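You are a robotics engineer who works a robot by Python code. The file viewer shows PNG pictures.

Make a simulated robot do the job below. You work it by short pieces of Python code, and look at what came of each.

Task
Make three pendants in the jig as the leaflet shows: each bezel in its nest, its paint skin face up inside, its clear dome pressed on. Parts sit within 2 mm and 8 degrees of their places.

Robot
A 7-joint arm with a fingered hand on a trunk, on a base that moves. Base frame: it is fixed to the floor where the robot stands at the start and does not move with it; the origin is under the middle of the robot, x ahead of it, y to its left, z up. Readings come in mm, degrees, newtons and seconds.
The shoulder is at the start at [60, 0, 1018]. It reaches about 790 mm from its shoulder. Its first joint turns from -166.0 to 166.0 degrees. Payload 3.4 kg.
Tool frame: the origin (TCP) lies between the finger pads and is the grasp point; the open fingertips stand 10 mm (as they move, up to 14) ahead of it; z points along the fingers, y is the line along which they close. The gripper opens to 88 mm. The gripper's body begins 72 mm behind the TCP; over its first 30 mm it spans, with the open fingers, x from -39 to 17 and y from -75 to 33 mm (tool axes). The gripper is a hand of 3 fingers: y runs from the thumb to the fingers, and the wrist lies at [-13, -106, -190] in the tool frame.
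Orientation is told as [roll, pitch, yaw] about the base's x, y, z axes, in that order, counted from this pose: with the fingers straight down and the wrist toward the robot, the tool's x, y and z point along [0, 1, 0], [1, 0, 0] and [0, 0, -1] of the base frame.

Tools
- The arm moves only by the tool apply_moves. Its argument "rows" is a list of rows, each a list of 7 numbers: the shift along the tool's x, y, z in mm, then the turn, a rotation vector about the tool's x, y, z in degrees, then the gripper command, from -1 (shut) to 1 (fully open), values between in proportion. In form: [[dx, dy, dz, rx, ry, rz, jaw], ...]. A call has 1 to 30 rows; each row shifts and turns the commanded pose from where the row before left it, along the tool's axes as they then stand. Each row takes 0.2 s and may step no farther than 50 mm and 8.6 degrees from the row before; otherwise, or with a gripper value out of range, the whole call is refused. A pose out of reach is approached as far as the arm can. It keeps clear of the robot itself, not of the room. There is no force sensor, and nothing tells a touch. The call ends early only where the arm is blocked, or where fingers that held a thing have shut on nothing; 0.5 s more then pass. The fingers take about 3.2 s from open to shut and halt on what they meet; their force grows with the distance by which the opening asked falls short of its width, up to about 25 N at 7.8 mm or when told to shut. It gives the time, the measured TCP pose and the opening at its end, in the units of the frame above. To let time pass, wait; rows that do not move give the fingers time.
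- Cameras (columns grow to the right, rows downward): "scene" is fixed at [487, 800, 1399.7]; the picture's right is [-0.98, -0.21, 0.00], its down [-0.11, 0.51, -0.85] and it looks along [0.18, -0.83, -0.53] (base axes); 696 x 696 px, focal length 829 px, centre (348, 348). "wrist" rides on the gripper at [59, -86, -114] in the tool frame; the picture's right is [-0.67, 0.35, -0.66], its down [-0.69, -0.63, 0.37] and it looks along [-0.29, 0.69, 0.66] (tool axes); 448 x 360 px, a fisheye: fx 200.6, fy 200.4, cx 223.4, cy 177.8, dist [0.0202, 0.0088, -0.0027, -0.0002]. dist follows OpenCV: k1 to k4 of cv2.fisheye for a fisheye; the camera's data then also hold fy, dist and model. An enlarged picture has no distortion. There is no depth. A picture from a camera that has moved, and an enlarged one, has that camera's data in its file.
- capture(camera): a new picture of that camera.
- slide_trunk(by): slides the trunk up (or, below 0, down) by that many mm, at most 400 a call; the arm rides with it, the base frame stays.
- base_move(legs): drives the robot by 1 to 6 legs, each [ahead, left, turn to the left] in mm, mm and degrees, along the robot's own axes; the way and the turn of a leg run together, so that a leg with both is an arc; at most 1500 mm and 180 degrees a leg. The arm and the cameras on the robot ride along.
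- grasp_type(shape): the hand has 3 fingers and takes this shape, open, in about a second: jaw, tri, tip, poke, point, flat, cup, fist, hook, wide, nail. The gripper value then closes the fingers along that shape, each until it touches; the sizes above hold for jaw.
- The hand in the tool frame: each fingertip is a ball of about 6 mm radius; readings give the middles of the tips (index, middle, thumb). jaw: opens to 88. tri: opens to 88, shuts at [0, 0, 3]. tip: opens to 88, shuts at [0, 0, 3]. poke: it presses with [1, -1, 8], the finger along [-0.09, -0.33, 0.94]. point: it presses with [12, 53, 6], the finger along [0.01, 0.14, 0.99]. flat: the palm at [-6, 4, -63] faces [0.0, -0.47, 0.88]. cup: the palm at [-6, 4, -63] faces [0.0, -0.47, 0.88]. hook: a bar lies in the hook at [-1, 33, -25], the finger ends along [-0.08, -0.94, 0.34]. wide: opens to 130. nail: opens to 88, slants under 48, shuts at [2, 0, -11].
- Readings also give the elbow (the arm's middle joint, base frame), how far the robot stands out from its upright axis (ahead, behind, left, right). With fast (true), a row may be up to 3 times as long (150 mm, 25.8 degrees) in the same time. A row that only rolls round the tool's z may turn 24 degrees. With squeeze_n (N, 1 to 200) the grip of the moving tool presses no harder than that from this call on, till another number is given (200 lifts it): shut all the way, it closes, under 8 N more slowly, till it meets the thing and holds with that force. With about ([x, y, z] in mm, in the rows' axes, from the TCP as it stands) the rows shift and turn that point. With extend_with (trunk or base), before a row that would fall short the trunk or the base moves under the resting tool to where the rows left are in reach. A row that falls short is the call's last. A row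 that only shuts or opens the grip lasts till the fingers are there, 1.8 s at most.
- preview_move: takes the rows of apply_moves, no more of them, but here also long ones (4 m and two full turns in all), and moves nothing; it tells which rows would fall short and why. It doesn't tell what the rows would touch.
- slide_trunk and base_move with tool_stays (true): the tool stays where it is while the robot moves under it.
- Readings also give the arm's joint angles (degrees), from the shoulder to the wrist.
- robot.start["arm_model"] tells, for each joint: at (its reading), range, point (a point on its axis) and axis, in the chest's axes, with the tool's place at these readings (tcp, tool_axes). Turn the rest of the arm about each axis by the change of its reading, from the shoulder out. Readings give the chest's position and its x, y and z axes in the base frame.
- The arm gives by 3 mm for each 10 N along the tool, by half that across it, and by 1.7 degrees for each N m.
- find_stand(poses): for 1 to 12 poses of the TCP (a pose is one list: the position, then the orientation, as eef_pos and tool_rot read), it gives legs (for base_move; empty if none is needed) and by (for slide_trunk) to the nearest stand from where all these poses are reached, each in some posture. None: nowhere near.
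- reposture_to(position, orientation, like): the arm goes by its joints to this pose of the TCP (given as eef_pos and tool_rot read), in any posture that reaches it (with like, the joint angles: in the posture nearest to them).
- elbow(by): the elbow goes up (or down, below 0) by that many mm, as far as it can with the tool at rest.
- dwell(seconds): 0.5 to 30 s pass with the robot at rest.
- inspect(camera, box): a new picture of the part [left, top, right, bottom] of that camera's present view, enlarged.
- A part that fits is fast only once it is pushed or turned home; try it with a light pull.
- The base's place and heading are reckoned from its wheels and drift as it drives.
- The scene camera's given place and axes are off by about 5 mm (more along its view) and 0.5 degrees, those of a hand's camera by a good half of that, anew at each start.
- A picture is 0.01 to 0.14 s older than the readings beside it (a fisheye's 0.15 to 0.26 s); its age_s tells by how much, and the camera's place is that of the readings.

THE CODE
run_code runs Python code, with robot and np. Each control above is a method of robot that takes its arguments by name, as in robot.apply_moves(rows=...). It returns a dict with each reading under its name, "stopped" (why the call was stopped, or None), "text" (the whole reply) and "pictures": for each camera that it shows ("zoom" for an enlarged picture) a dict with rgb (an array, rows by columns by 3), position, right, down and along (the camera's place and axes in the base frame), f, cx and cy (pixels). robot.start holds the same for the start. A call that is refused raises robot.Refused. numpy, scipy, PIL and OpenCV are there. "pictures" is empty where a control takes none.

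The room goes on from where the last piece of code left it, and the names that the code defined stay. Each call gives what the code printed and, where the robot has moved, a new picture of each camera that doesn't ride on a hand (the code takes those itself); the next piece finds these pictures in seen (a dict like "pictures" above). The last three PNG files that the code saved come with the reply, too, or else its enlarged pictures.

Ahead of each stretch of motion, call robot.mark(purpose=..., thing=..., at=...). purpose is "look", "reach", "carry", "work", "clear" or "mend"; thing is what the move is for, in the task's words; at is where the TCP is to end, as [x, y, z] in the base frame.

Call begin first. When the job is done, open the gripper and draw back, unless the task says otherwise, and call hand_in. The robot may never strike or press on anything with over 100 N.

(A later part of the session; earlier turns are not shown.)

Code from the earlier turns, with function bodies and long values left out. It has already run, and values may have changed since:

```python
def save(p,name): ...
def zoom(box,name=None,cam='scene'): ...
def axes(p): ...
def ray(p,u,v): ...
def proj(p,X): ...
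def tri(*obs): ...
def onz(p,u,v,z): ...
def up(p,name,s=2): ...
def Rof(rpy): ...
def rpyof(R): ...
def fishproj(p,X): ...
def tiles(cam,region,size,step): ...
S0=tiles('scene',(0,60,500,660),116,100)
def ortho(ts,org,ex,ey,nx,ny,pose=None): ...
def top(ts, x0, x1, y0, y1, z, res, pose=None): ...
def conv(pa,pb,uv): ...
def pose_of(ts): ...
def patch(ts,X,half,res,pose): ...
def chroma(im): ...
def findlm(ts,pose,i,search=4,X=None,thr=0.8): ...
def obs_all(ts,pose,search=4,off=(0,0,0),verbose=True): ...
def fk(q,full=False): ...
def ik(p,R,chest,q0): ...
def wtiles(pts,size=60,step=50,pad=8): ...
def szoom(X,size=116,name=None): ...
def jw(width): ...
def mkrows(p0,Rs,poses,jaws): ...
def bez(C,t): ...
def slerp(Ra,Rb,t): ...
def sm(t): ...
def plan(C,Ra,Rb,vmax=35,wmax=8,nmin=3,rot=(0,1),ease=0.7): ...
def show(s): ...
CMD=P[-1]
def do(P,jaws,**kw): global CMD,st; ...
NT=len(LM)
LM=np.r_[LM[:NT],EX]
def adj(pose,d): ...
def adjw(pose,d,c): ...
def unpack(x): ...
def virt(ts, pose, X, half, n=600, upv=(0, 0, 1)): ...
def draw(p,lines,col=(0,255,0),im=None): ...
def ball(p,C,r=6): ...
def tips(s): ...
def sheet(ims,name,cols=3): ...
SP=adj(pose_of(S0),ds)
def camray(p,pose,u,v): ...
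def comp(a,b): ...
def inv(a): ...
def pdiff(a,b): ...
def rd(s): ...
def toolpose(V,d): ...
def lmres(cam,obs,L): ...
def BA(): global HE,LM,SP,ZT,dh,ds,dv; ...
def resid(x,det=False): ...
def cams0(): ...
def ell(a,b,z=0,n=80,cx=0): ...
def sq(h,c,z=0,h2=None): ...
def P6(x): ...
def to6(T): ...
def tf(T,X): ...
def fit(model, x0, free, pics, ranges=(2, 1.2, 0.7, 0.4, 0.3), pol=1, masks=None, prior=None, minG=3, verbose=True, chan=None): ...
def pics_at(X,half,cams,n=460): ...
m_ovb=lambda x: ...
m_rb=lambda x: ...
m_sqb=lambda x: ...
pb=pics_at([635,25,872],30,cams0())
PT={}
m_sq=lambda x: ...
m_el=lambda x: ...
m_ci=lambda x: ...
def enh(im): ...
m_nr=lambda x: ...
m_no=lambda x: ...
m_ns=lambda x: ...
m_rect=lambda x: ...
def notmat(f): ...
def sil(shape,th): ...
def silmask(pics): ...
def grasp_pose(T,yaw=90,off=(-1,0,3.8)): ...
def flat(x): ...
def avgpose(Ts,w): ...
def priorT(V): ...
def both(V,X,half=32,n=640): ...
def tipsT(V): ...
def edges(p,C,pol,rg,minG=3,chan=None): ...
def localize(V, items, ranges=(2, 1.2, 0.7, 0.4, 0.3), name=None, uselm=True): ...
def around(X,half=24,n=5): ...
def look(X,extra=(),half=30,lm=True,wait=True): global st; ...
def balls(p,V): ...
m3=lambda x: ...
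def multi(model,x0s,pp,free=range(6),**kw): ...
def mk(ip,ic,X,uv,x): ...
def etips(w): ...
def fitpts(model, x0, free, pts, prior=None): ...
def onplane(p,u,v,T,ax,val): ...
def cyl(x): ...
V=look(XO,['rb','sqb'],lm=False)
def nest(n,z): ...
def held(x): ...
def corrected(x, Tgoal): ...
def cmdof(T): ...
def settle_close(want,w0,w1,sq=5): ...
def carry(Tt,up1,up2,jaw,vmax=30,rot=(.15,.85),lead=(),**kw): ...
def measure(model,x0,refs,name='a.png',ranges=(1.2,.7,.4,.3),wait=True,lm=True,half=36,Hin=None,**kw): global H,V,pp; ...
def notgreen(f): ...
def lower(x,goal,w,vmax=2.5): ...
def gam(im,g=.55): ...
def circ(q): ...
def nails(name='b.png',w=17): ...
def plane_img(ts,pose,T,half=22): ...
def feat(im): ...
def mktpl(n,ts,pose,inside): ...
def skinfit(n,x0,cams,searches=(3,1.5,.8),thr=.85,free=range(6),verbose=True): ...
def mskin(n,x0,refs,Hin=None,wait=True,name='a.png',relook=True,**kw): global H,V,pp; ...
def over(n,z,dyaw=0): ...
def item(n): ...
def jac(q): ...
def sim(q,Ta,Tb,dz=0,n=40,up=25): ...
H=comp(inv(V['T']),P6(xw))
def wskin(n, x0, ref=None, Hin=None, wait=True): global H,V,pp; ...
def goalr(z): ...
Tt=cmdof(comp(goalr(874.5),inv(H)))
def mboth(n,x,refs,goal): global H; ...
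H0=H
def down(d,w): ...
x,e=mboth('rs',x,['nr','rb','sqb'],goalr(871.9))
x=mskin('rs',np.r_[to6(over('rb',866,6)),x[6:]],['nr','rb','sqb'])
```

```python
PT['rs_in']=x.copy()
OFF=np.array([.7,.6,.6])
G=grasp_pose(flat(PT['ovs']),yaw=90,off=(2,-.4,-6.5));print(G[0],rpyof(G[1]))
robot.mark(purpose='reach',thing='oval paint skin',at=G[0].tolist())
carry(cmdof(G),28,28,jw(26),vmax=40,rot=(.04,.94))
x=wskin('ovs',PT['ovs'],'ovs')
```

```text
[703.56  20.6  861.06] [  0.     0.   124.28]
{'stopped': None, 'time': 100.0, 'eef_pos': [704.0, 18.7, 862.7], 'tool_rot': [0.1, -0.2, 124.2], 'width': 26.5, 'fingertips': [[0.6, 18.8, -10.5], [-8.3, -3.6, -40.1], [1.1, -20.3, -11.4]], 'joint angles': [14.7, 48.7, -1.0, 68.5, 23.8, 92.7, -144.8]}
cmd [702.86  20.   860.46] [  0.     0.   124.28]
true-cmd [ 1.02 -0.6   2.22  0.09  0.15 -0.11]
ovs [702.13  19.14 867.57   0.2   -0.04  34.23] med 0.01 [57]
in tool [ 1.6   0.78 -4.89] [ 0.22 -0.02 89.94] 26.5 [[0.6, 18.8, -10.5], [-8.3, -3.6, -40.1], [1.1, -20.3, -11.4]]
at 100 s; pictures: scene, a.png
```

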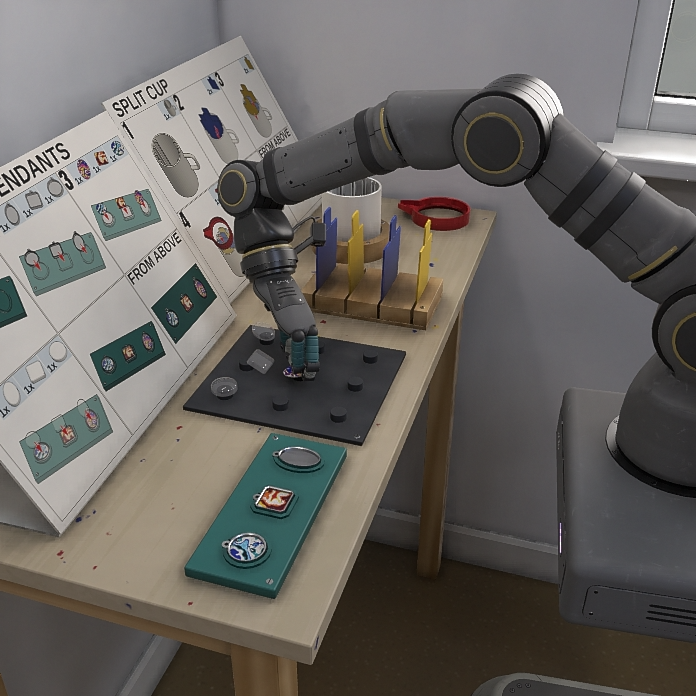

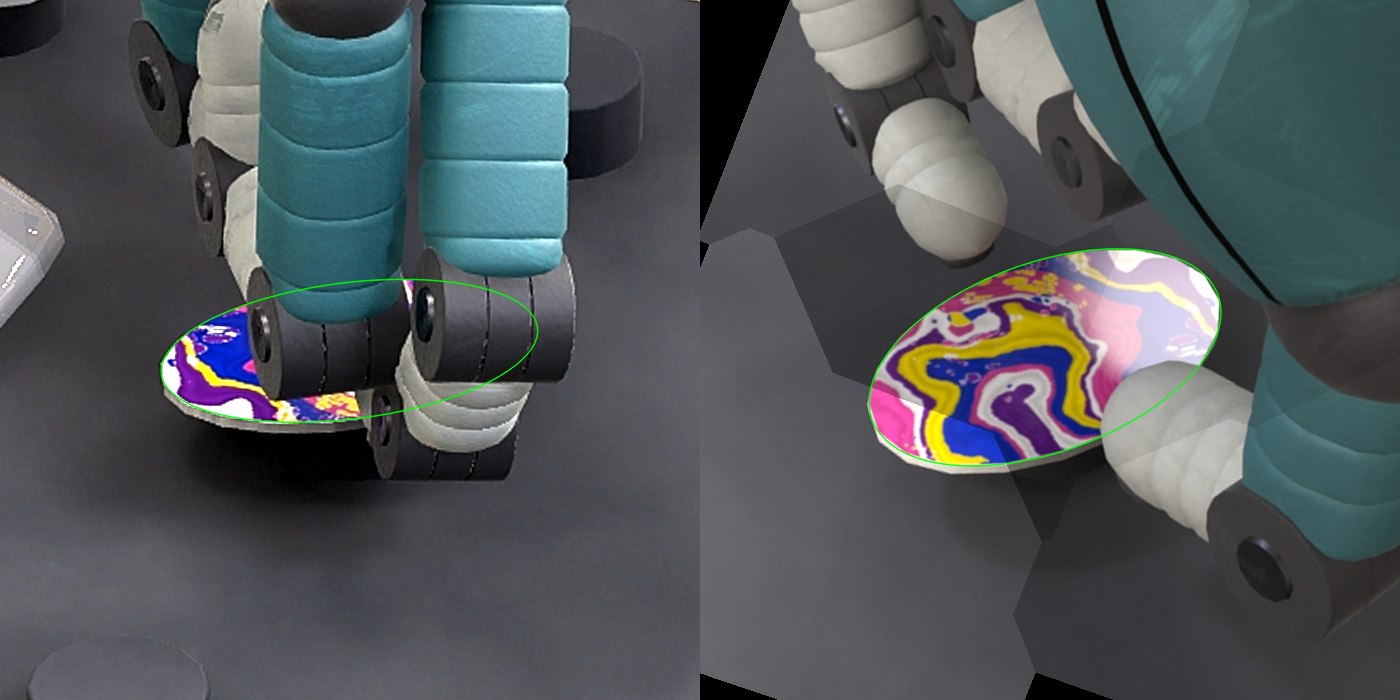

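```python
VO1=V
do([(CMD[0]+V['T'][1]@(H[0]-[2.2,-.4,-6.65]),CMD[1])],jw(26))
x=wskin('ovs',PT['ovs'],'ovs')
V['ts']+=wtiles(np.array(around([757,10,865])+around([778,-55,870])+around([778,75,870])+list(LM[:NT])))[0];VO2=V
if abs(H[0][2]+6.7)<.5 and abs(H[0][0]-2.1)<1:
    do([CMD],jw(12.5),squeeze_n=2.5)
    V0=V;x=wskin('ovs',PT['ovs'])
```

```text
{'stopped': None, 'time': 101.0, 'eef_pos': [705.2, 22.2, 858.7], 'tool_rot': [0.1, -0.2, 124.1], 'width': 26.5, 'fingertips': [[0.6, 18.8, -10.5], [-8.3, -3.6, -40.1], [1.1, -20.3, -11.4]], 'joint angles': [14.6, 48.8, -1.0, 68.9, 23.9, 92.2, -144.8]}
cmd [702.69  21.32 858.7 ] [  0.     0.   124.28]
true-cmd [ 0.99 -0.32  1.31  0.07  0.14 -0.14]
ovs [702.13  19.15 867.56  -0.04  -0.15  34.25] med 0.008 [55]
in tool [ 2.33 -0.64 -7.55] [ 0.18 -0.26 89.89] 26.5 [[0.6, 18.8, -10.5], [-8.3, -3.6, -40.1], [1.1, -20.3, -11.4]]
at 102 s; pictures: scene, a.png
```

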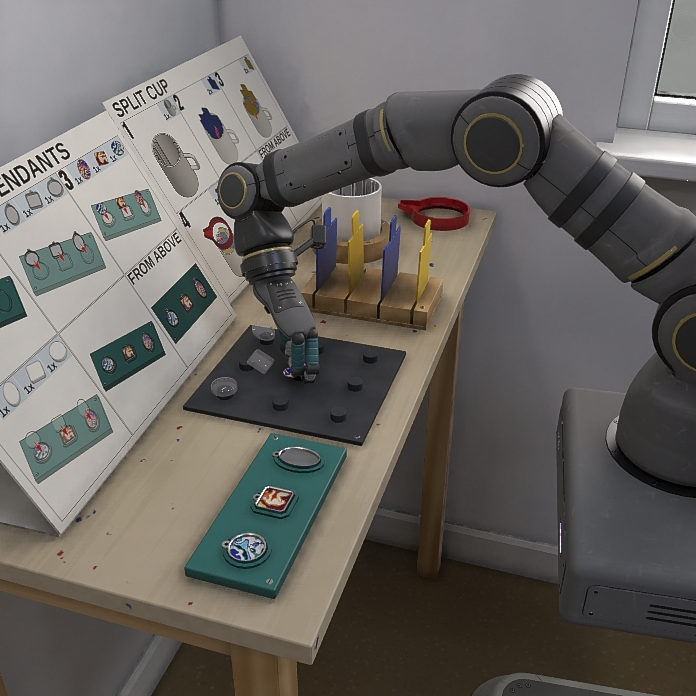

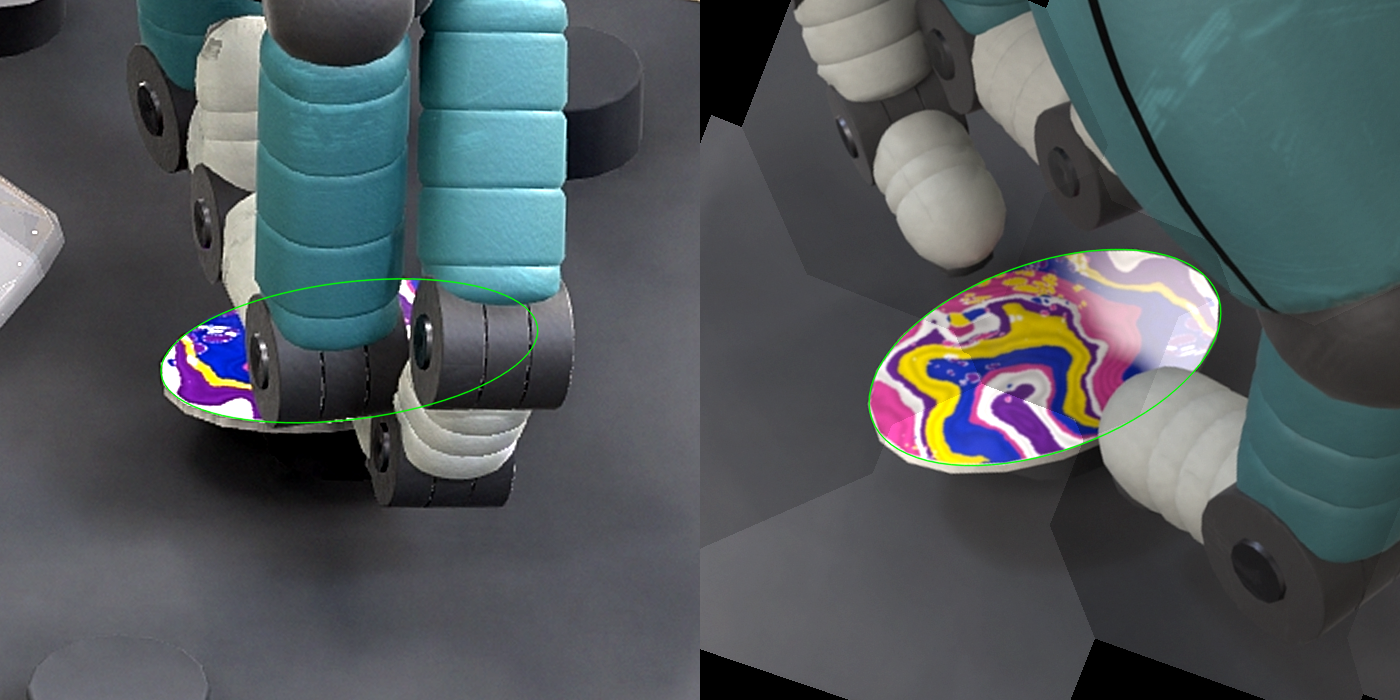

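```python
do([(CMD[0]+[0,0,.55],CMD[1])],jw(26))
x=wskin('ovs',PT['ovs'],'ovs')
if abs(H[0][2]+6.7)<.6 and abs(H[0][0]-2.1)<1.2:
    do([CMD],jw(12.5),squeeze_n=2.5)
    V0=V;x=wskin('ovs',PT['ovs'],Hin=H)
```

```text
{'stopped': None, 'time': 102.1, 'eef_pos': [705.1, 22.4, 859.2], 'tool_rot': [0.1, -0.2, 124.1], 'width': 26.5, 'fingertips': [[0.6, 18.8, -10.5], [-8.3, -3.6, -40.1], [1.1, -20.3, -11.4]], 'joint angles': [14.6, 48.7, -1.0, 68.9, 23.9, 92.2, -144.7]}
cmd [702.69  21.32 859.25] [  0.     0.   124.28]
true-cmd [ 1.06 -0.05  1.4   0.04  0.18 -0.16]
ovs [702.13  19.15 867.56  -0.17  -0.2   34.25] med 0.007 [56]
in tool [ 2.54 -0.84 -6.9 ] [ 0.19 -0.39 89.87] 26.5 [[0.6, 18.8, -10.5], [-8.3, -3.6, -40.1], [1.1, -20.3, -11.4]]
{'stopped': None, 'time': 103.5, 'eef_pos': [703.6, 20.7, 862.3], 'tool_rot': [0.1, -0.2, 124.1], 'width': 18.9, 'fingertips': [[1.4, 15.0, -10.4], [-8.2, -3.6, -42.2], [2.0, -18.8, -11.5]], 'joint angles': [14.6, 48.7, -1.0, 68.9, 23.9, 92.2, -144.7]}
cmd [702.69  21.32 859.25] [  0.     0.   124.28]
ovs [702.01  16.63 868.65  -0.57  -0.56  34.54] med 0.01 [51]
in tool [ 2.99 -1.31 -6.78] [ 0.27 -0.92 89.58] 18.9 [[1.4, 15.0, -10.4], [-7.9, -3.6, -43.5], [2.1, -17.0, -11.6]]
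at 104 s; pictures: scene, a.png
```

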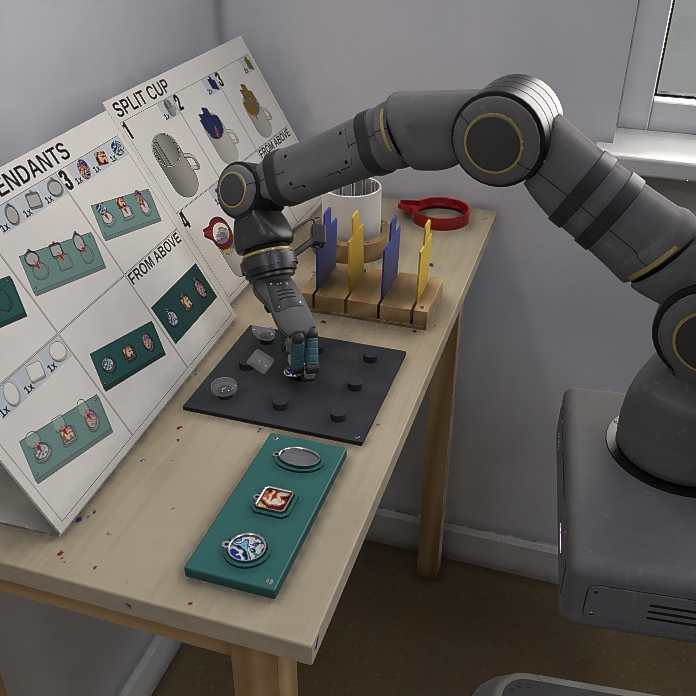

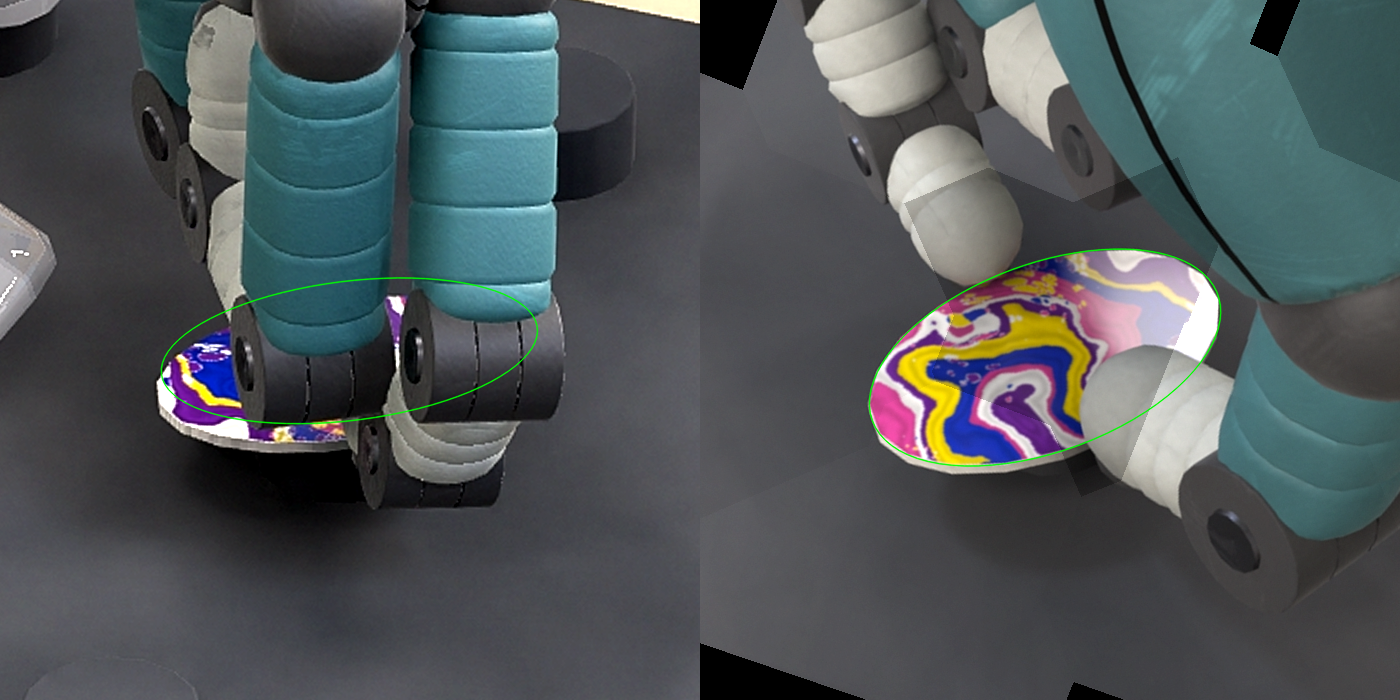

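```python
H0=H;OFF=np.array([.15,-.1,1.2])
Tt=cmdof(comp(over('ovb',874.2),inv(H)))
robot.mark(purpose='carry',thing='oval paint skin',at=(Tt[0]-[0,0,2]).tolist())
carry(Tt,18,16,jw(12.5),vmax=30,lead=[(0,0,2.5)])
x,e=mboth('ovs',held(x),['ns','nr','sqb','rb','ovb'],over('ovb',871.6))
```

```text
{'stopped': None, 'time': 107.0, 'eef_pos': [666.1, 174.7, 866.8], 'tool_rot': [0.6, -1.1, 84.1], 'width': 18.5, 'fingertips': [[1.4, 15.0, -10.4], [-7.9, -3.6, -43.5], [2.1, -17.0, -11.6]], 'joint angles': [2.8, 23.9, 1.6, 109.2, 47.8, 55.0, -116.4]}
cmd [665.4  174.76 866.23] [ 0.27 -0.92 84.01]
{'stopped': None, 'time': 107.5, 'eef_pos': [666.1, 174.5, 866.7], 'tool_rot': [0.6, -1.1, 84.1], 'width': 18.5, 'fingertips': [[1.4, 15.0, -10.4], [-7.9, -3.6, -43.5], [2.1, -17.0, -11.6]], 'joint angles': [2.9, 24.0, 1.6, 109.1, 47.8, 55.1, -116.4]}
true-cmd [ 0.14 -1.53  1.04  0.21  0.25  0.23] read-cmd [ 0.39 -0.61  1.01  0.26  0.31  0.12] med 0.034 [47, 35, 55, 52, 47, 0, 76, 16, 41, 8] [4, 5, 6, 10, 11, 16]
ovs [662.62 172.47 873.62  -0.28   0.59  -5.38] med 0.008 [41 61]
in tool [ 2.89 -0.92 -6.34] [-0.02 -1.44 89.62]
ovs [662.73 172.62 873.41  -0.07   0.52  -5.44] med 0.009 [62]
[ 2.79 -0.77 -6.13]
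err [ 0.21 -1.01  1.92 -0.17  0.56  0.17]
at 108 s; pictures: scene, a.png
```

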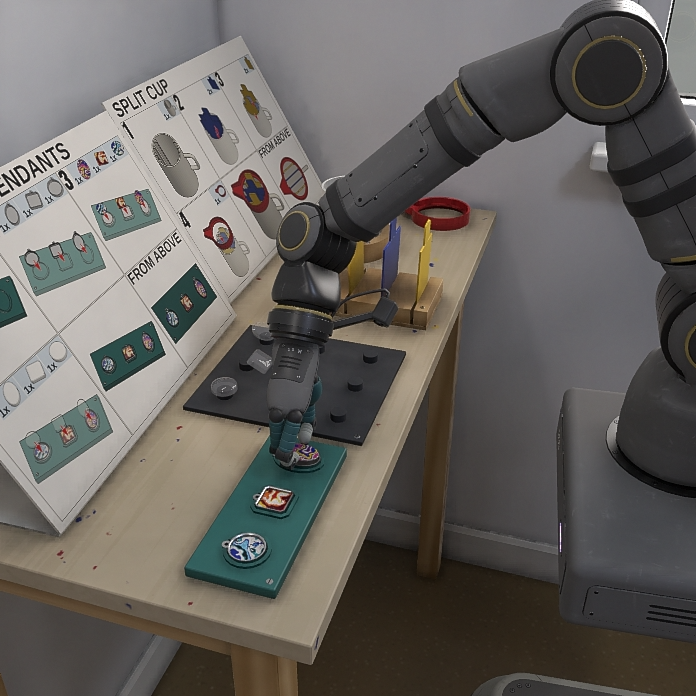

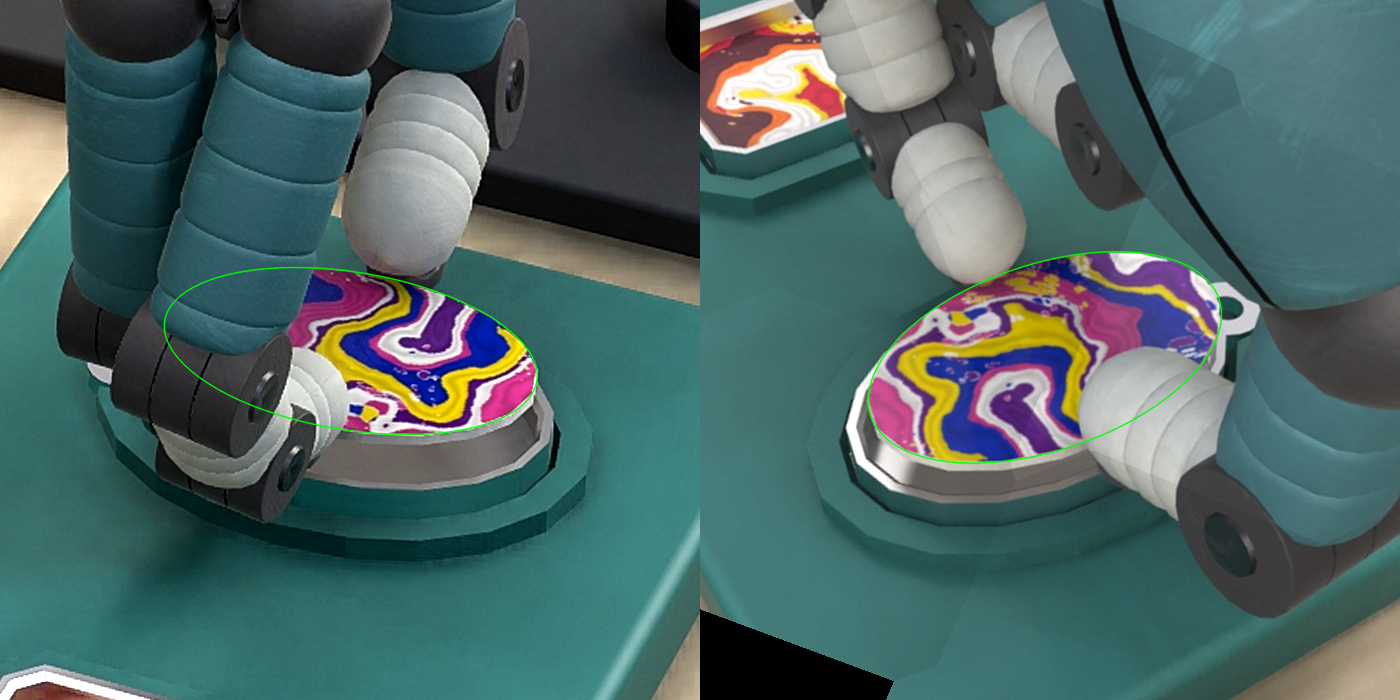

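```python
H0=H
down([-.1,.7,-2.2],12.5)
x,e=mboth('ovs',x,['ns','nr','sqb','rb','ovb'],over('ovb',871.1))
if np.hypot(*e[:2])<.55:
    robot.mark(purpose='clear',thing='oval paint skin',at=CMD[0].tolist())
    do([CMD],jw(28))
    x=mskin('ovs',np.r_[to6(over('ovb',866)),x[6:]],['ns','nr','sqb','rb','ovb'])
    print('err',pdiff(P6(x),over('ovb',866)))
```

```text
{'stopped': None, 'time': 108.2, 'eef_pos': [664.4, 176.1, 864.4], 'tool_rot': [0.5, -1.1, 84.1], 'width': 18.5, 'fingertips': [[1.4, 15.0, -10.4], [-7.9, -3.6, -43.5], [2.1, -17.0, -11.6]], 'joint angles': [2.8, 24.0, 1.8, 109.5, 48.0, 54.7, -116.7]}
cmd [665.3  175.46 864.03] [ 0.27 -0.92 84.01]
{'stopped': None, 'time': 108.7, 'eef_pos': [664.6, 175.9, 864.3], 'tool_rot': [0.6, -1.1, 84.1], 'width': 18.5, 'fingertips': [[1.4, 15.0, -10.4], [-7.9, -3.6, -43.5], [2.1, -17.0, -11.6]], 'joint angles': [2.9, 24.0, 1.7, 109.5, 48.0, 54.7, -116.7]}
true-cmd [-0.84 -1.52  1.43  0.19  0.26  0.26] read-cmd [-0.82 -0.29  0.23  0.21  0.29  0.12] med 0.031 [43, 32, 54, 51, 49, 0, 76, 16, 62, 6] [4, 5, 6, 11, 16, 17]
ovs [661.55 173.22 871.78  -0.2    0.46  -5.28] med 0.011 [41 61]
in tool [ 2.88 -0.88 -6.32] [ 0.11 -1.33 89.55]
ovs [661.52 173.17 871.85  -0.23   0.6   -5.19] med 0.011 [61]
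[ 2.91 -0.93 -6.39]
err [-0.92 -0.36  0.72 -0.21  0.53  0.34]
at 109 s; pictures: scene, a.png
```

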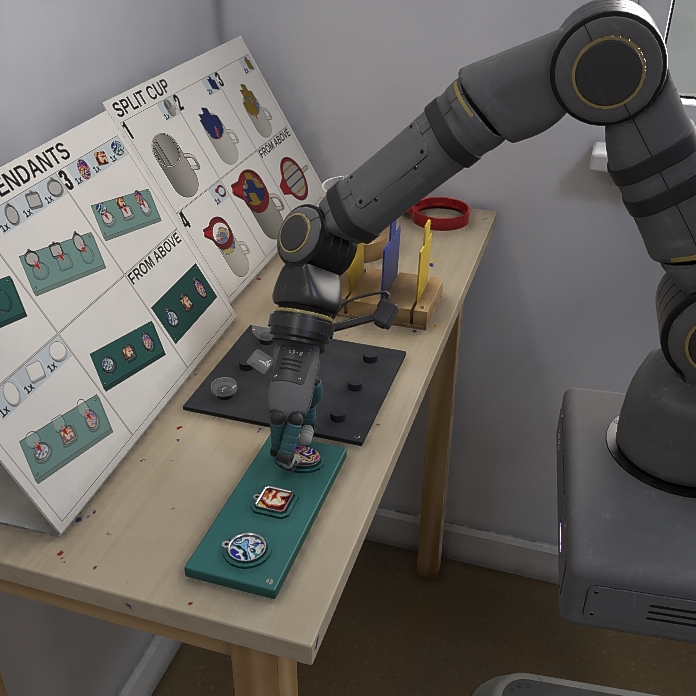

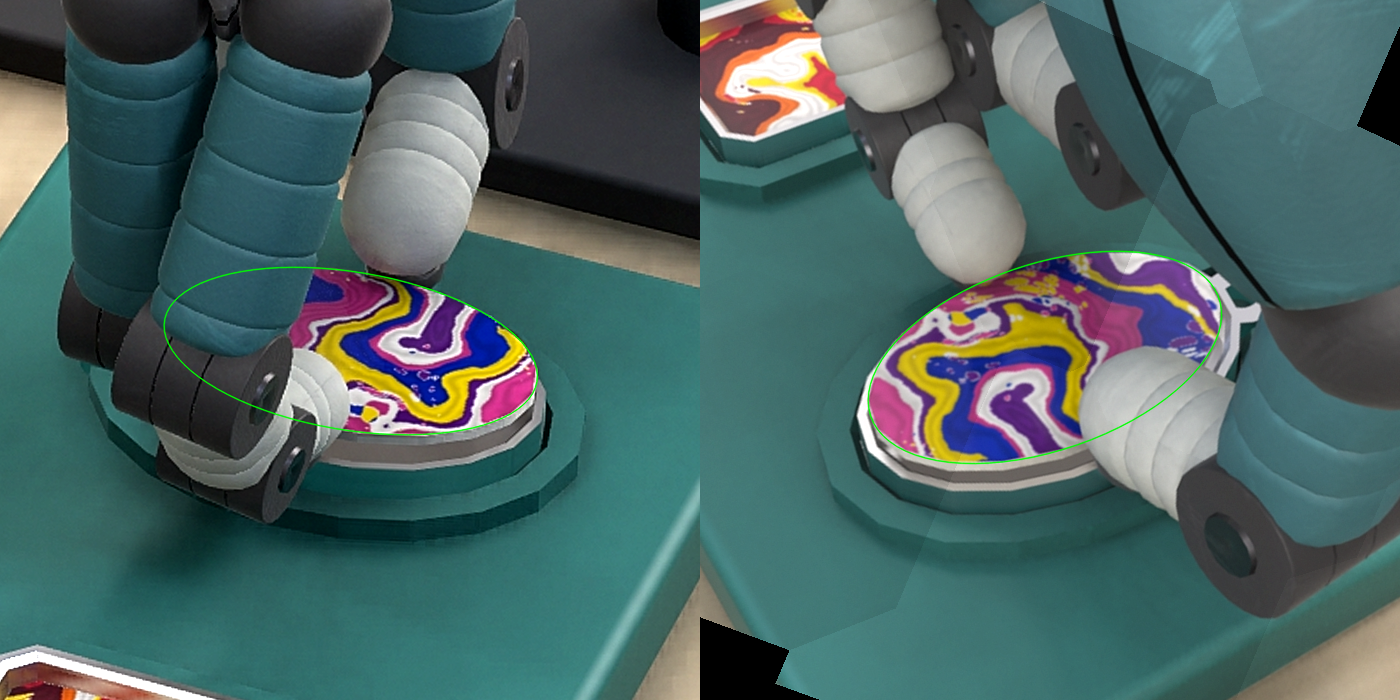

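```python
do([(CMD[0]+[.65,.3,-.5],CMD[1])],jw(12.5))
x,e=mboth('ovs',x,['ns','nr','sqb','rb','ovb'],over('ovb',871.1))
if np.hypot(*e[:2])<.55:
    robot.mark(purpose='clear',thing='oval paint skin',at=CMD[0].tolist())
    do([CMD],jw(28))
    x=mskin('ovs',np.r_[to6(over('ovb',866)),x[6:]],['ns','nr','sqb','rb','ovb'])
    print('err',pdiff(P6(x),over('ovb',866)))
```

```text
{'stopped': None, 'time': 109.2, 'eef_pos': [665.9, 175.5, 864.3], 'tool_rot': [0.6, -1.1, 84.1], 'width': 18.5, 'fingertips': [[1.4, 15.0, -10.4], [-7.9, -3.6, -43.5], [2.1, -17.0, -11.6]], 'joint angles': [2.8, 24.2, 1.8, 109.3, 48.0, 54.7, -116.6]}
cmd [665.95 175.76 863.53] [ 0.27 -0.92 84.01]
{'stopped': None, 'time': 109.7, 'eef_pos': [665.9, 175.6, 864.2], 'tool_rot': [0.6, -1.1, 84.1], 'width': 18.5, 'fingertips': [[1.4, 15.0, -10.4], [-7.9, -3.6, -43.5], [2.1, -17.0, -11.6]], 'joint angles': [2.8, 24.2, 1.8, 109.3, 48.0, 54.7, -116.6]}
true-cmd [-0.7  -1.13  1.63  0.18  0.27  0.27] read-cmd [-0.11 -0.44  1.28  0.21  0.29  0.12] med 0.037 [48, 33, 55, 53, 50, 0, 77, 17, 45, 7] [4, 5, 6, 7, 10, 11, 16]
ovs [662.35 173.92 871.45  -0.14   0.38  -5.43] med 0.012 [41 62]
in tool [ 2.88 -0.88 -6.28] [ 0.19 -1.25 89.71]
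ovs [662.28 173.82 871.58  -0.26   0.39  -5.48] med 0.009 [62]
[ 2.94 -0.98 -6.41]
err [-0.15  0.32  0.41 -0.2   0.38  0.12]
{'stopped': None, 'time': 110.8, 'eef_pos': [666.0, 175.6, 864.2], 'tool_rot': [0.6, -1.1, 84.1], 'width': 28.6, 'fingertips': [[1.1, 19.9, -11.4], [-7.6, -2.9, -39.5], [0.2, -21.6, -11.5]], 'joint angles': [2.8, 24.2, 1.8, 109.3, 48.0, 54.7, -116.6]}
cmd [665.95 175.76 863.53] [ 0.27 -0.92 84.01]
{'stopped': None, 'time': 111.3, 'eef_pos': [666.0, 175.6, 864.2], 'tool_rot': [0.6, -1.1, 84.1], 'width': 28.7, 'fingertips': [[1.1, 19.9, -11.4], [-7.6, -2.9, -39.5], [0.2, -21.6, -11.5]], 'joint angles': [2.8, 24.2, 1.8, 109.3, 48.0, 54.7, -116.6]}
true-cmd [-0.69 -1.14  1.65  0.18  0.26  0.26] read-cmd [-0.06 -0.44  1.28  0.21  0.28  0.12] med 0.036 [49, 34, 53, 52, 48, 0, 76, 16, 68, 9] [4, 5, 6, 10, 11, 16, 17]
ovs [662.62 173.27 866.02  -0.02  -0.14  -4.93] med 0.013 [46 62]
in tool [ 2.5  -1.59 -0.85] [ 0.69 -1.08 89.19]
err [ 0.16 -0.29  0.02 -0.02 -0.14  0.65]
at 111 s; pictures: scene, a.png
```

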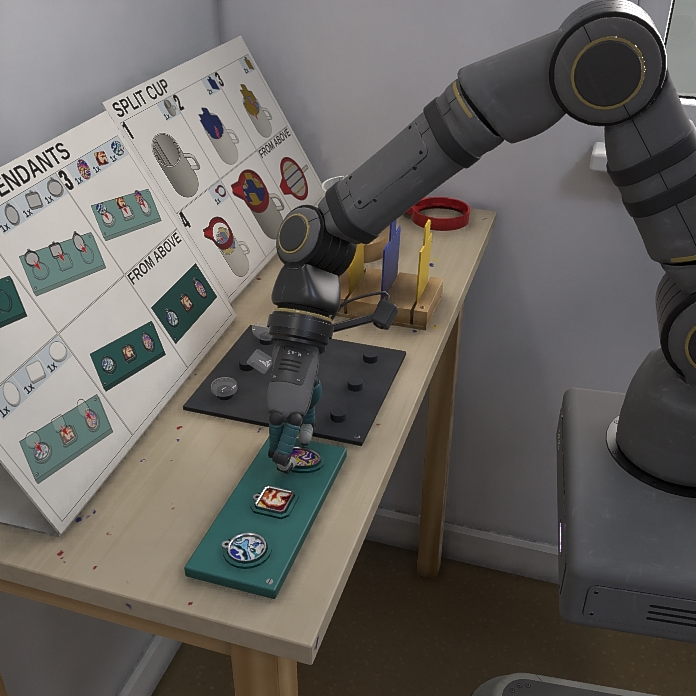

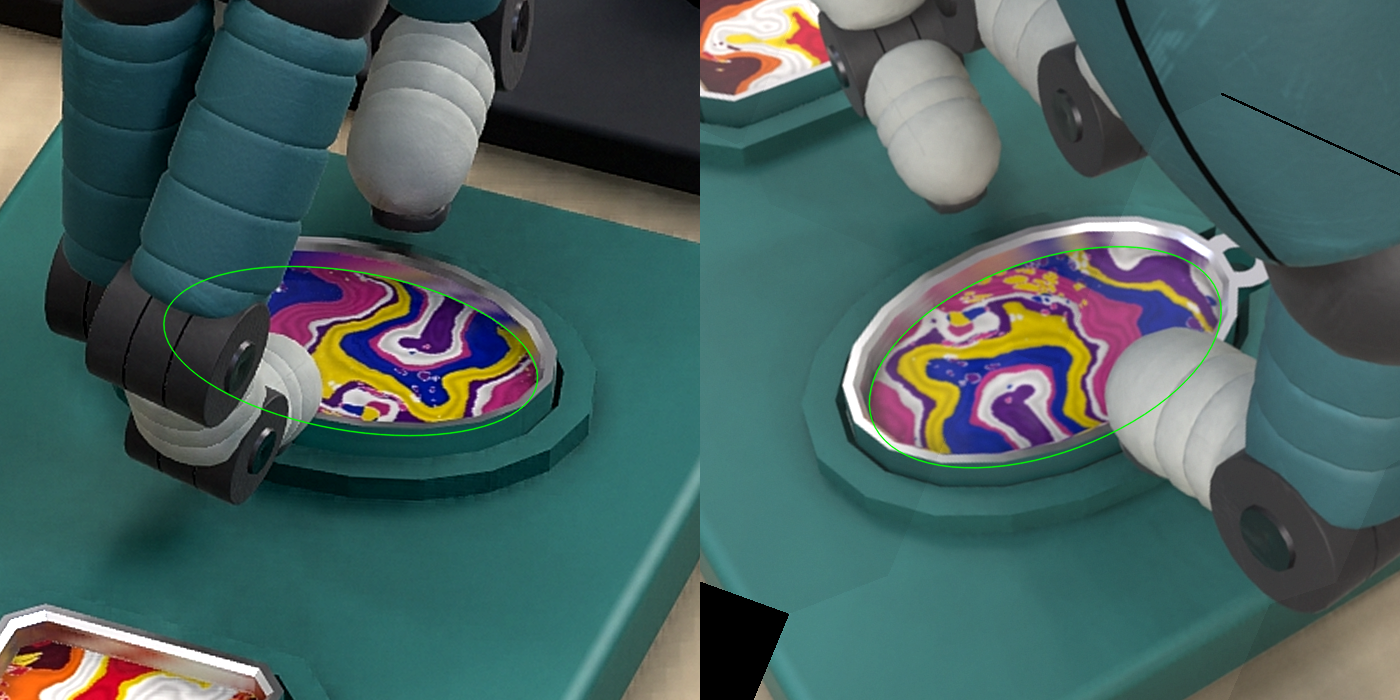

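```python
PT['ovs_in']=x.copy()
SD=[szoom([775,75,870]),szoom([765,-25,870])]
DC=[(SD,SP)]+cams0()[1:]+[(VO2['ts'],VO2['pose'])]
DP=dict(rd=[775,73,870],sqd=[752,8,866],ovd=[770,-51,870])
DPIC={n:[virt(ts,po,X,26,350) for ts,po in DC] for n,X in DP.items()}
def enh2(im): return np.clip((im.astype(float)-35)*2.2,0,255).astype('uint8')
sheet([enh2(virt(*DC[k],DP[n],26,460)['rgb']) for n,ks in (('rd',(0,2,4)),('sqd',(0,3,5)),('ovd',(0,1,3))) for k in ks],'a.png',3)
```

```text
at 111 s; pictures: a.png
```

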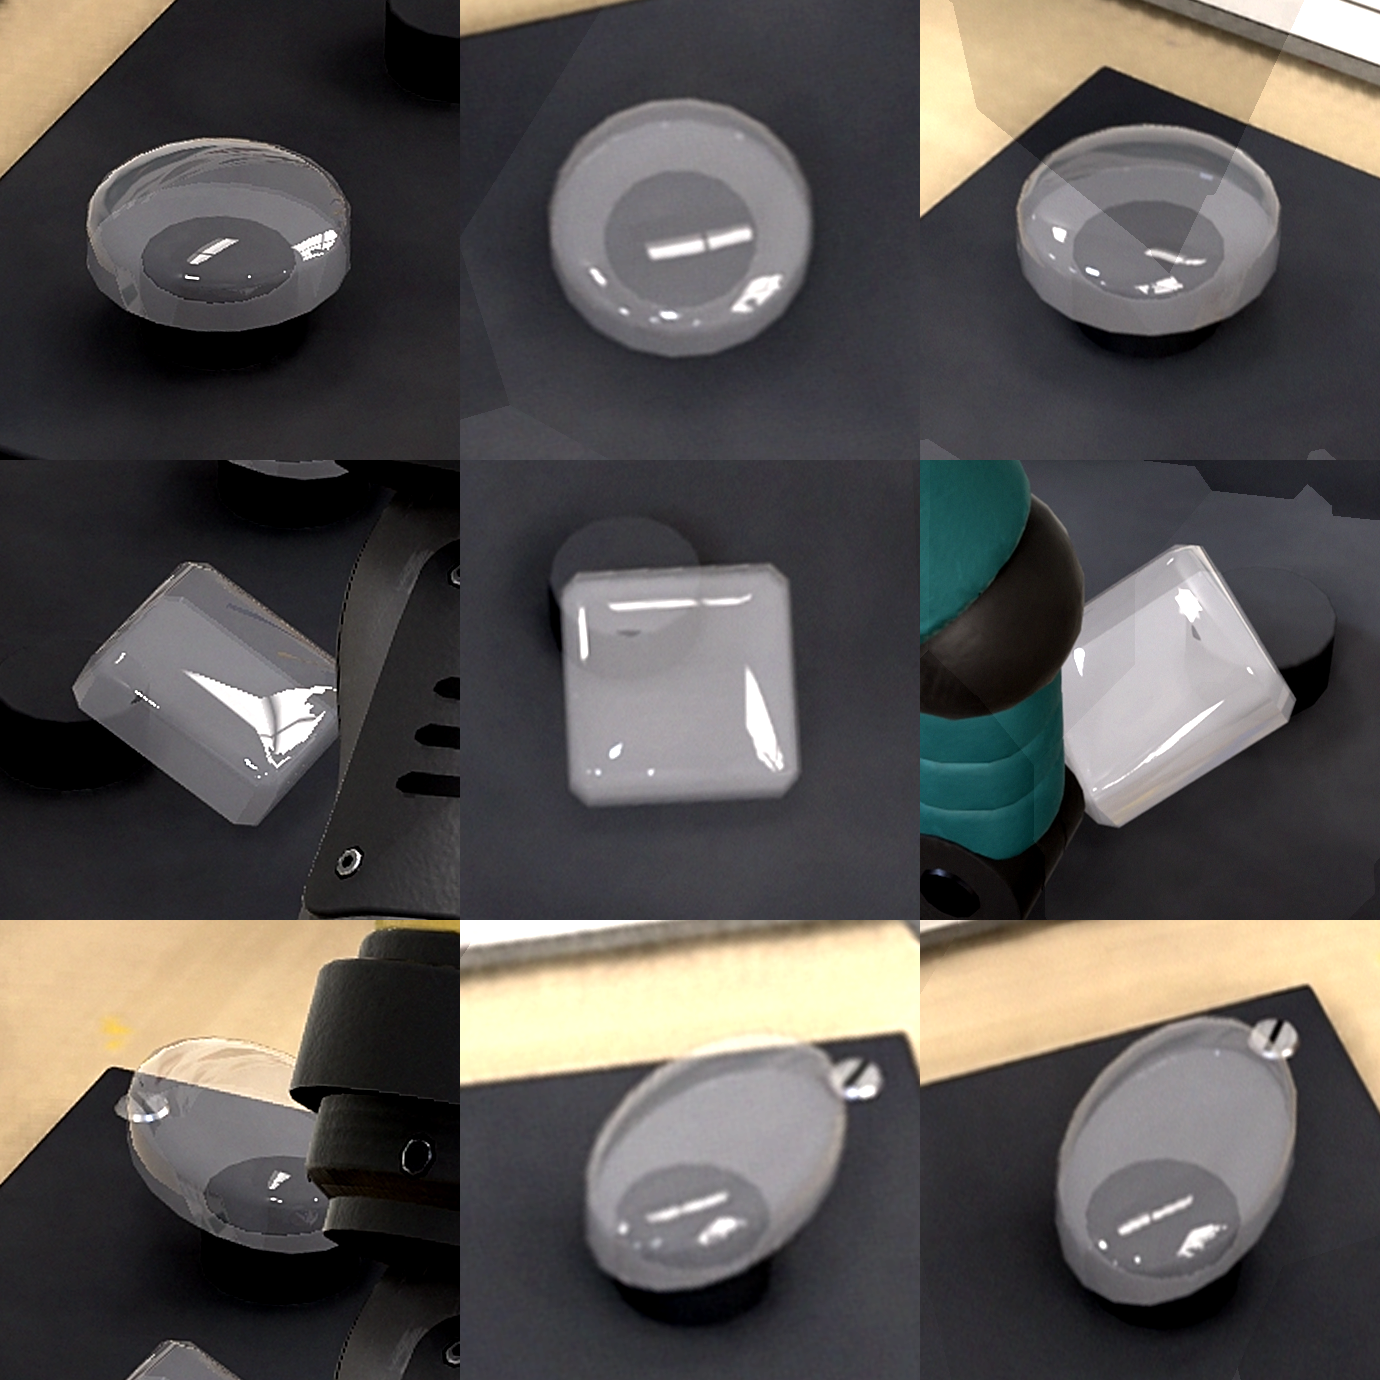

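```python
DC[0]=(S0,SP)
def dm(shape): return lambda x:[tf(P6(x),shape(x,x[8])),tf(P6(x),shape(x,0))]
d_ci=dm(lambda x,z:ell(x[6],x[6],z));d_sq=dm(lambda x,z:sq(x[6],x[7],z));d_el=dm(lambda x,z:ell(x[6],x[7],z))
DM=dict(rd=d_ci,sqd=d_sq,ovd=d_el)
def dp(n,ks): return [virt(*DC[k],DP[n],26,460) for k in ks]
pr=dp('rd',(0,2,4,1));ps=dp('sqd',(0,3,5,1,2));po=dp('ovd',(0,1,3))
cr=tri((pr[0],218,259),(pr[1],220,241),(pr[2],229,250));print(cr)
PT['rd']=fit(d_ci,[*cr[0][:2],866.35,0,0,0,15,0,5],[0,1,2,6,8],pr,masks=silmask(pr))
c1=tri((ps[0],248,364),(ps[1],118,338));c2=tri((ps[0],195,104),(ps[1],322,112),(ps[2],372,250));print(c1,c2)
cp=tri((po[0],282,276),(po[1],232,297),(po[2],241,299));print('oval post',cp)
PT['sqd']=fit(d_sq,[751,3,863.5,0,-28,-6,13.2,2.1,PT['rd'][8]],range(9),ps,masks=silmask(ps),ranges=(3,3,2,1.2,.7,.4,.3))
PT['ovd']=fit(d_el,[cp[0][0]+7,cp[0][1]-5,866.35,0,0,-37,20,12.45,PT['rd'][8]],[0,1,5,6,7,8],po,masks=silmask(po),ranges=(3,2,1.2,.7,.4,.3))
sheet([draw(p,DM[n](PT[n]),im=enh2(p['rgb'])) for n,q in (('rd',pr),('sqd',ps),('ovd',po)) for p in q[:3]],'a.png',3)
```

```text
(array([776.03,  73.76, 866.03]), [0.21396214220341458, 0.19635843737975275, 0.10776412438136049])
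[775.98  73.71 866.38   0.     0.     0.    14.67   0.     6.37] med 0.044 n 320
(array([745.06,  22.35, 858.37]), [0.05557376426377453, 0.05557376426388009]) (array([761.33,  -5.7 , 872.22]), [0.6856607144426933, 1.1267606356267958, 0.8283808256523298])
oval post (array([763.18, -49.18, 866.24]), [0.029234498274549447, 0.07847507608025436, 0.09363273802111247])
[753.72   7.14 863.75   8.74 -28.11  -1.72  12.9    4.39   6.2 ] med 0.049 n 208
[768.18 -53.52 866.35   0.     0.   -46.7   19.53  12.22   6.27] med 0.042 n 216
at 111 s; pictures: a.png
```

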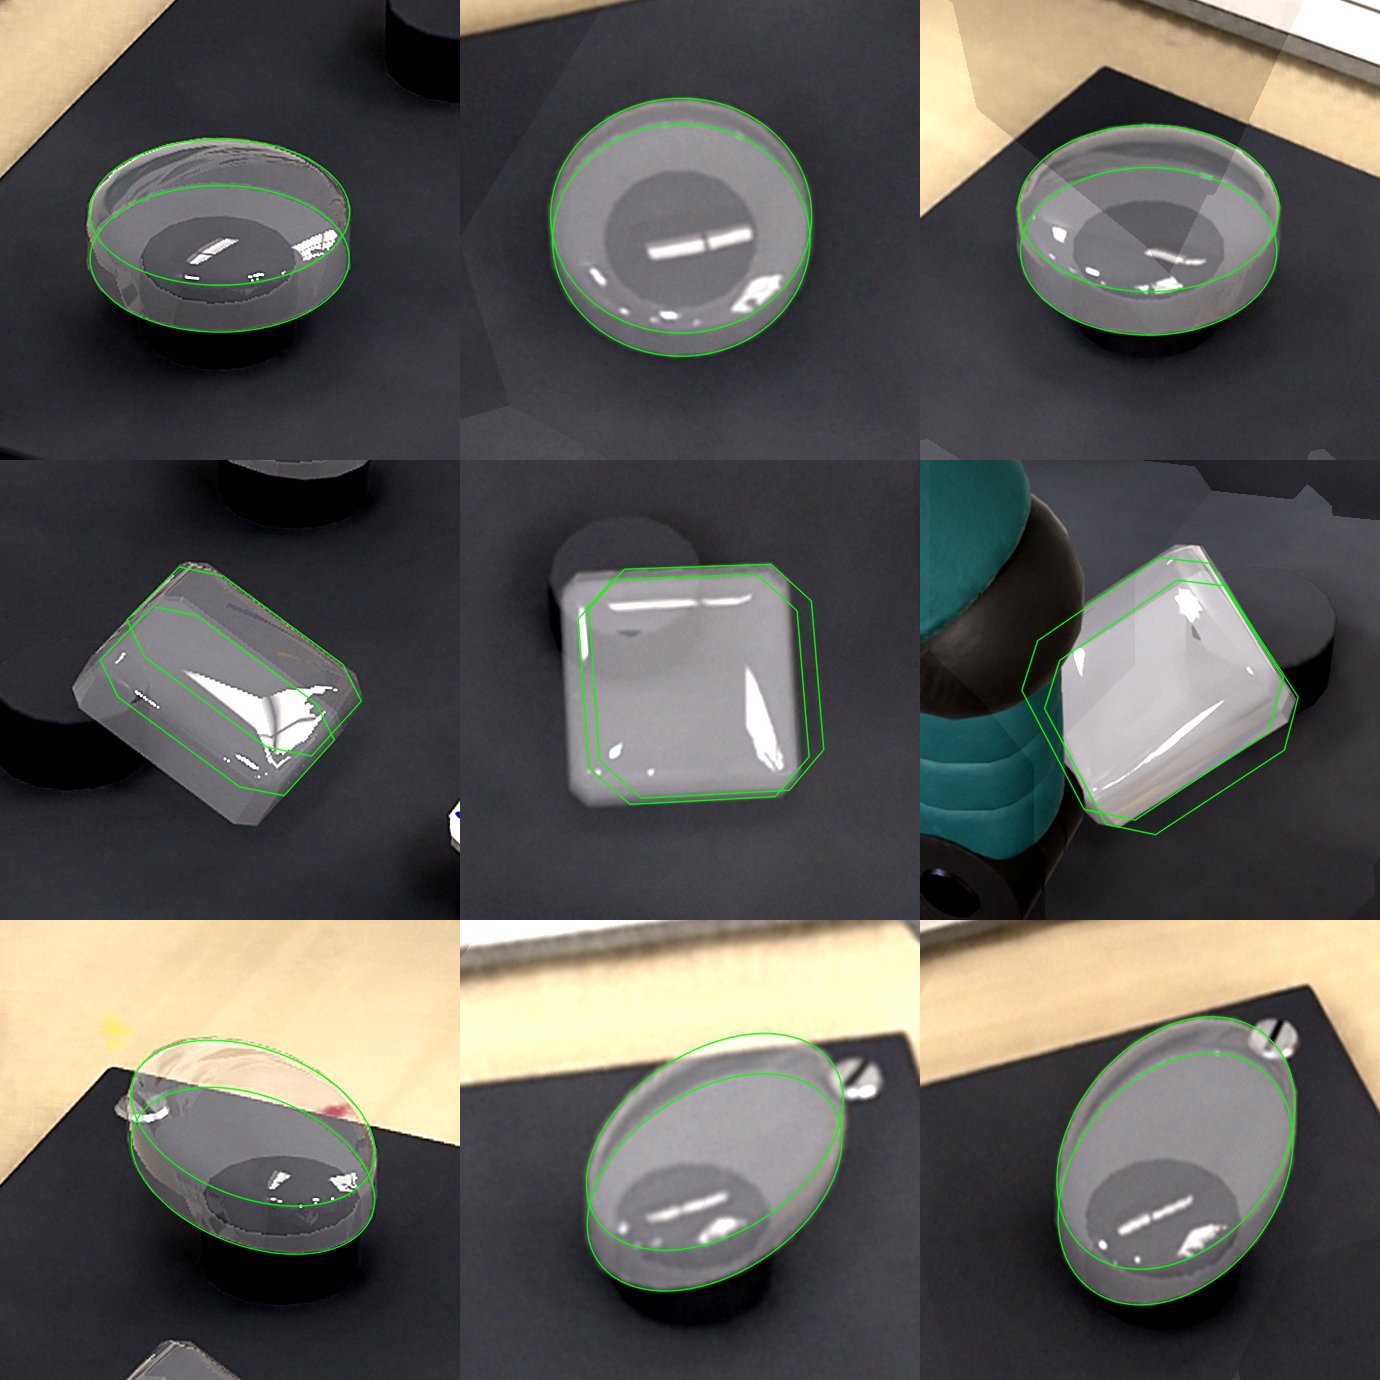

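```python
PT['sqd']=fit(d_sq,[754.3,9.3,864,0,-28,-6,13,2.1,6.3],range(9),ps,masks=silmask(ps),ranges=(2,1.2,.7,.4,.3))
print(d_sq(PT['sqd'])[1][:,2].min(),P6(PT['sqd'])[1])
sheet([draw(p,d_sq(PT['sqd']),im=enh2(p['rgb'])) for p in ps[:3]],'a.png',3)
sheet([enh2(virt(S0,SP,PT[n][:3]+[0,0,3],18,700)['rgb']) for n in ('rd','sqd')],'b.png',2)
# polygon phase of the round dome
p=virt(*DC[4],DP['rd'],20,800);C=tf(P6(PT['rd']),ell(14.67,14.67,0,360));ok,q,nr,s=edges(p,C,1,.5);uv=proj(p,C);r=((q-(uv[1:]+uv[:-1])/2)*nr).sum(1)/s
an=np.arange(360)+.5;m=ok&(np.abs((an-209+180)%360-180)<63);z=((r[m]-np.polyval(np.polyfit(an[m],r[m],2),an[m]))*np.exp(1j*20*np.radians(an[m]))).mean();print('vertex phase',np.degrees(np.angle(z))/20,abs(z))
p=pb[4];xr=np.r_[634.58,26.09,871.87,0,0,-30.86];C=tf(P6(xr),ell(16.85,16.85,0,360));ok,q,nr,s=edges(p,C,1,.4);uv=proj(p,C);r=((q-(uv[1:]+uv[:-1])/2)*nr).sum(1)/s;z=((r[ok]-r[ok].mean())*np.exp(1j*20*np.radians(an[ok]))).mean();print('bezel phase',np.degrees(np.angle(z))/20,abs(z))
```

```text
[754.19   8.86 863.35  -4.73 -26.07  -9.36  12.85   1.97   6.19] med 0.04 n 366
857.5139006559145 [[ 0.89  0.15 -0.44]
 [-0.13  0.99  0.07]
 [ 0.45 -0.01  0.9 ]]
vertex phase -5.700405770704721 0.02506513517413791
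bezel phase -0.13716712857406643 0.034589518918657976
at 111 s; pictures: a.png, b.png
```

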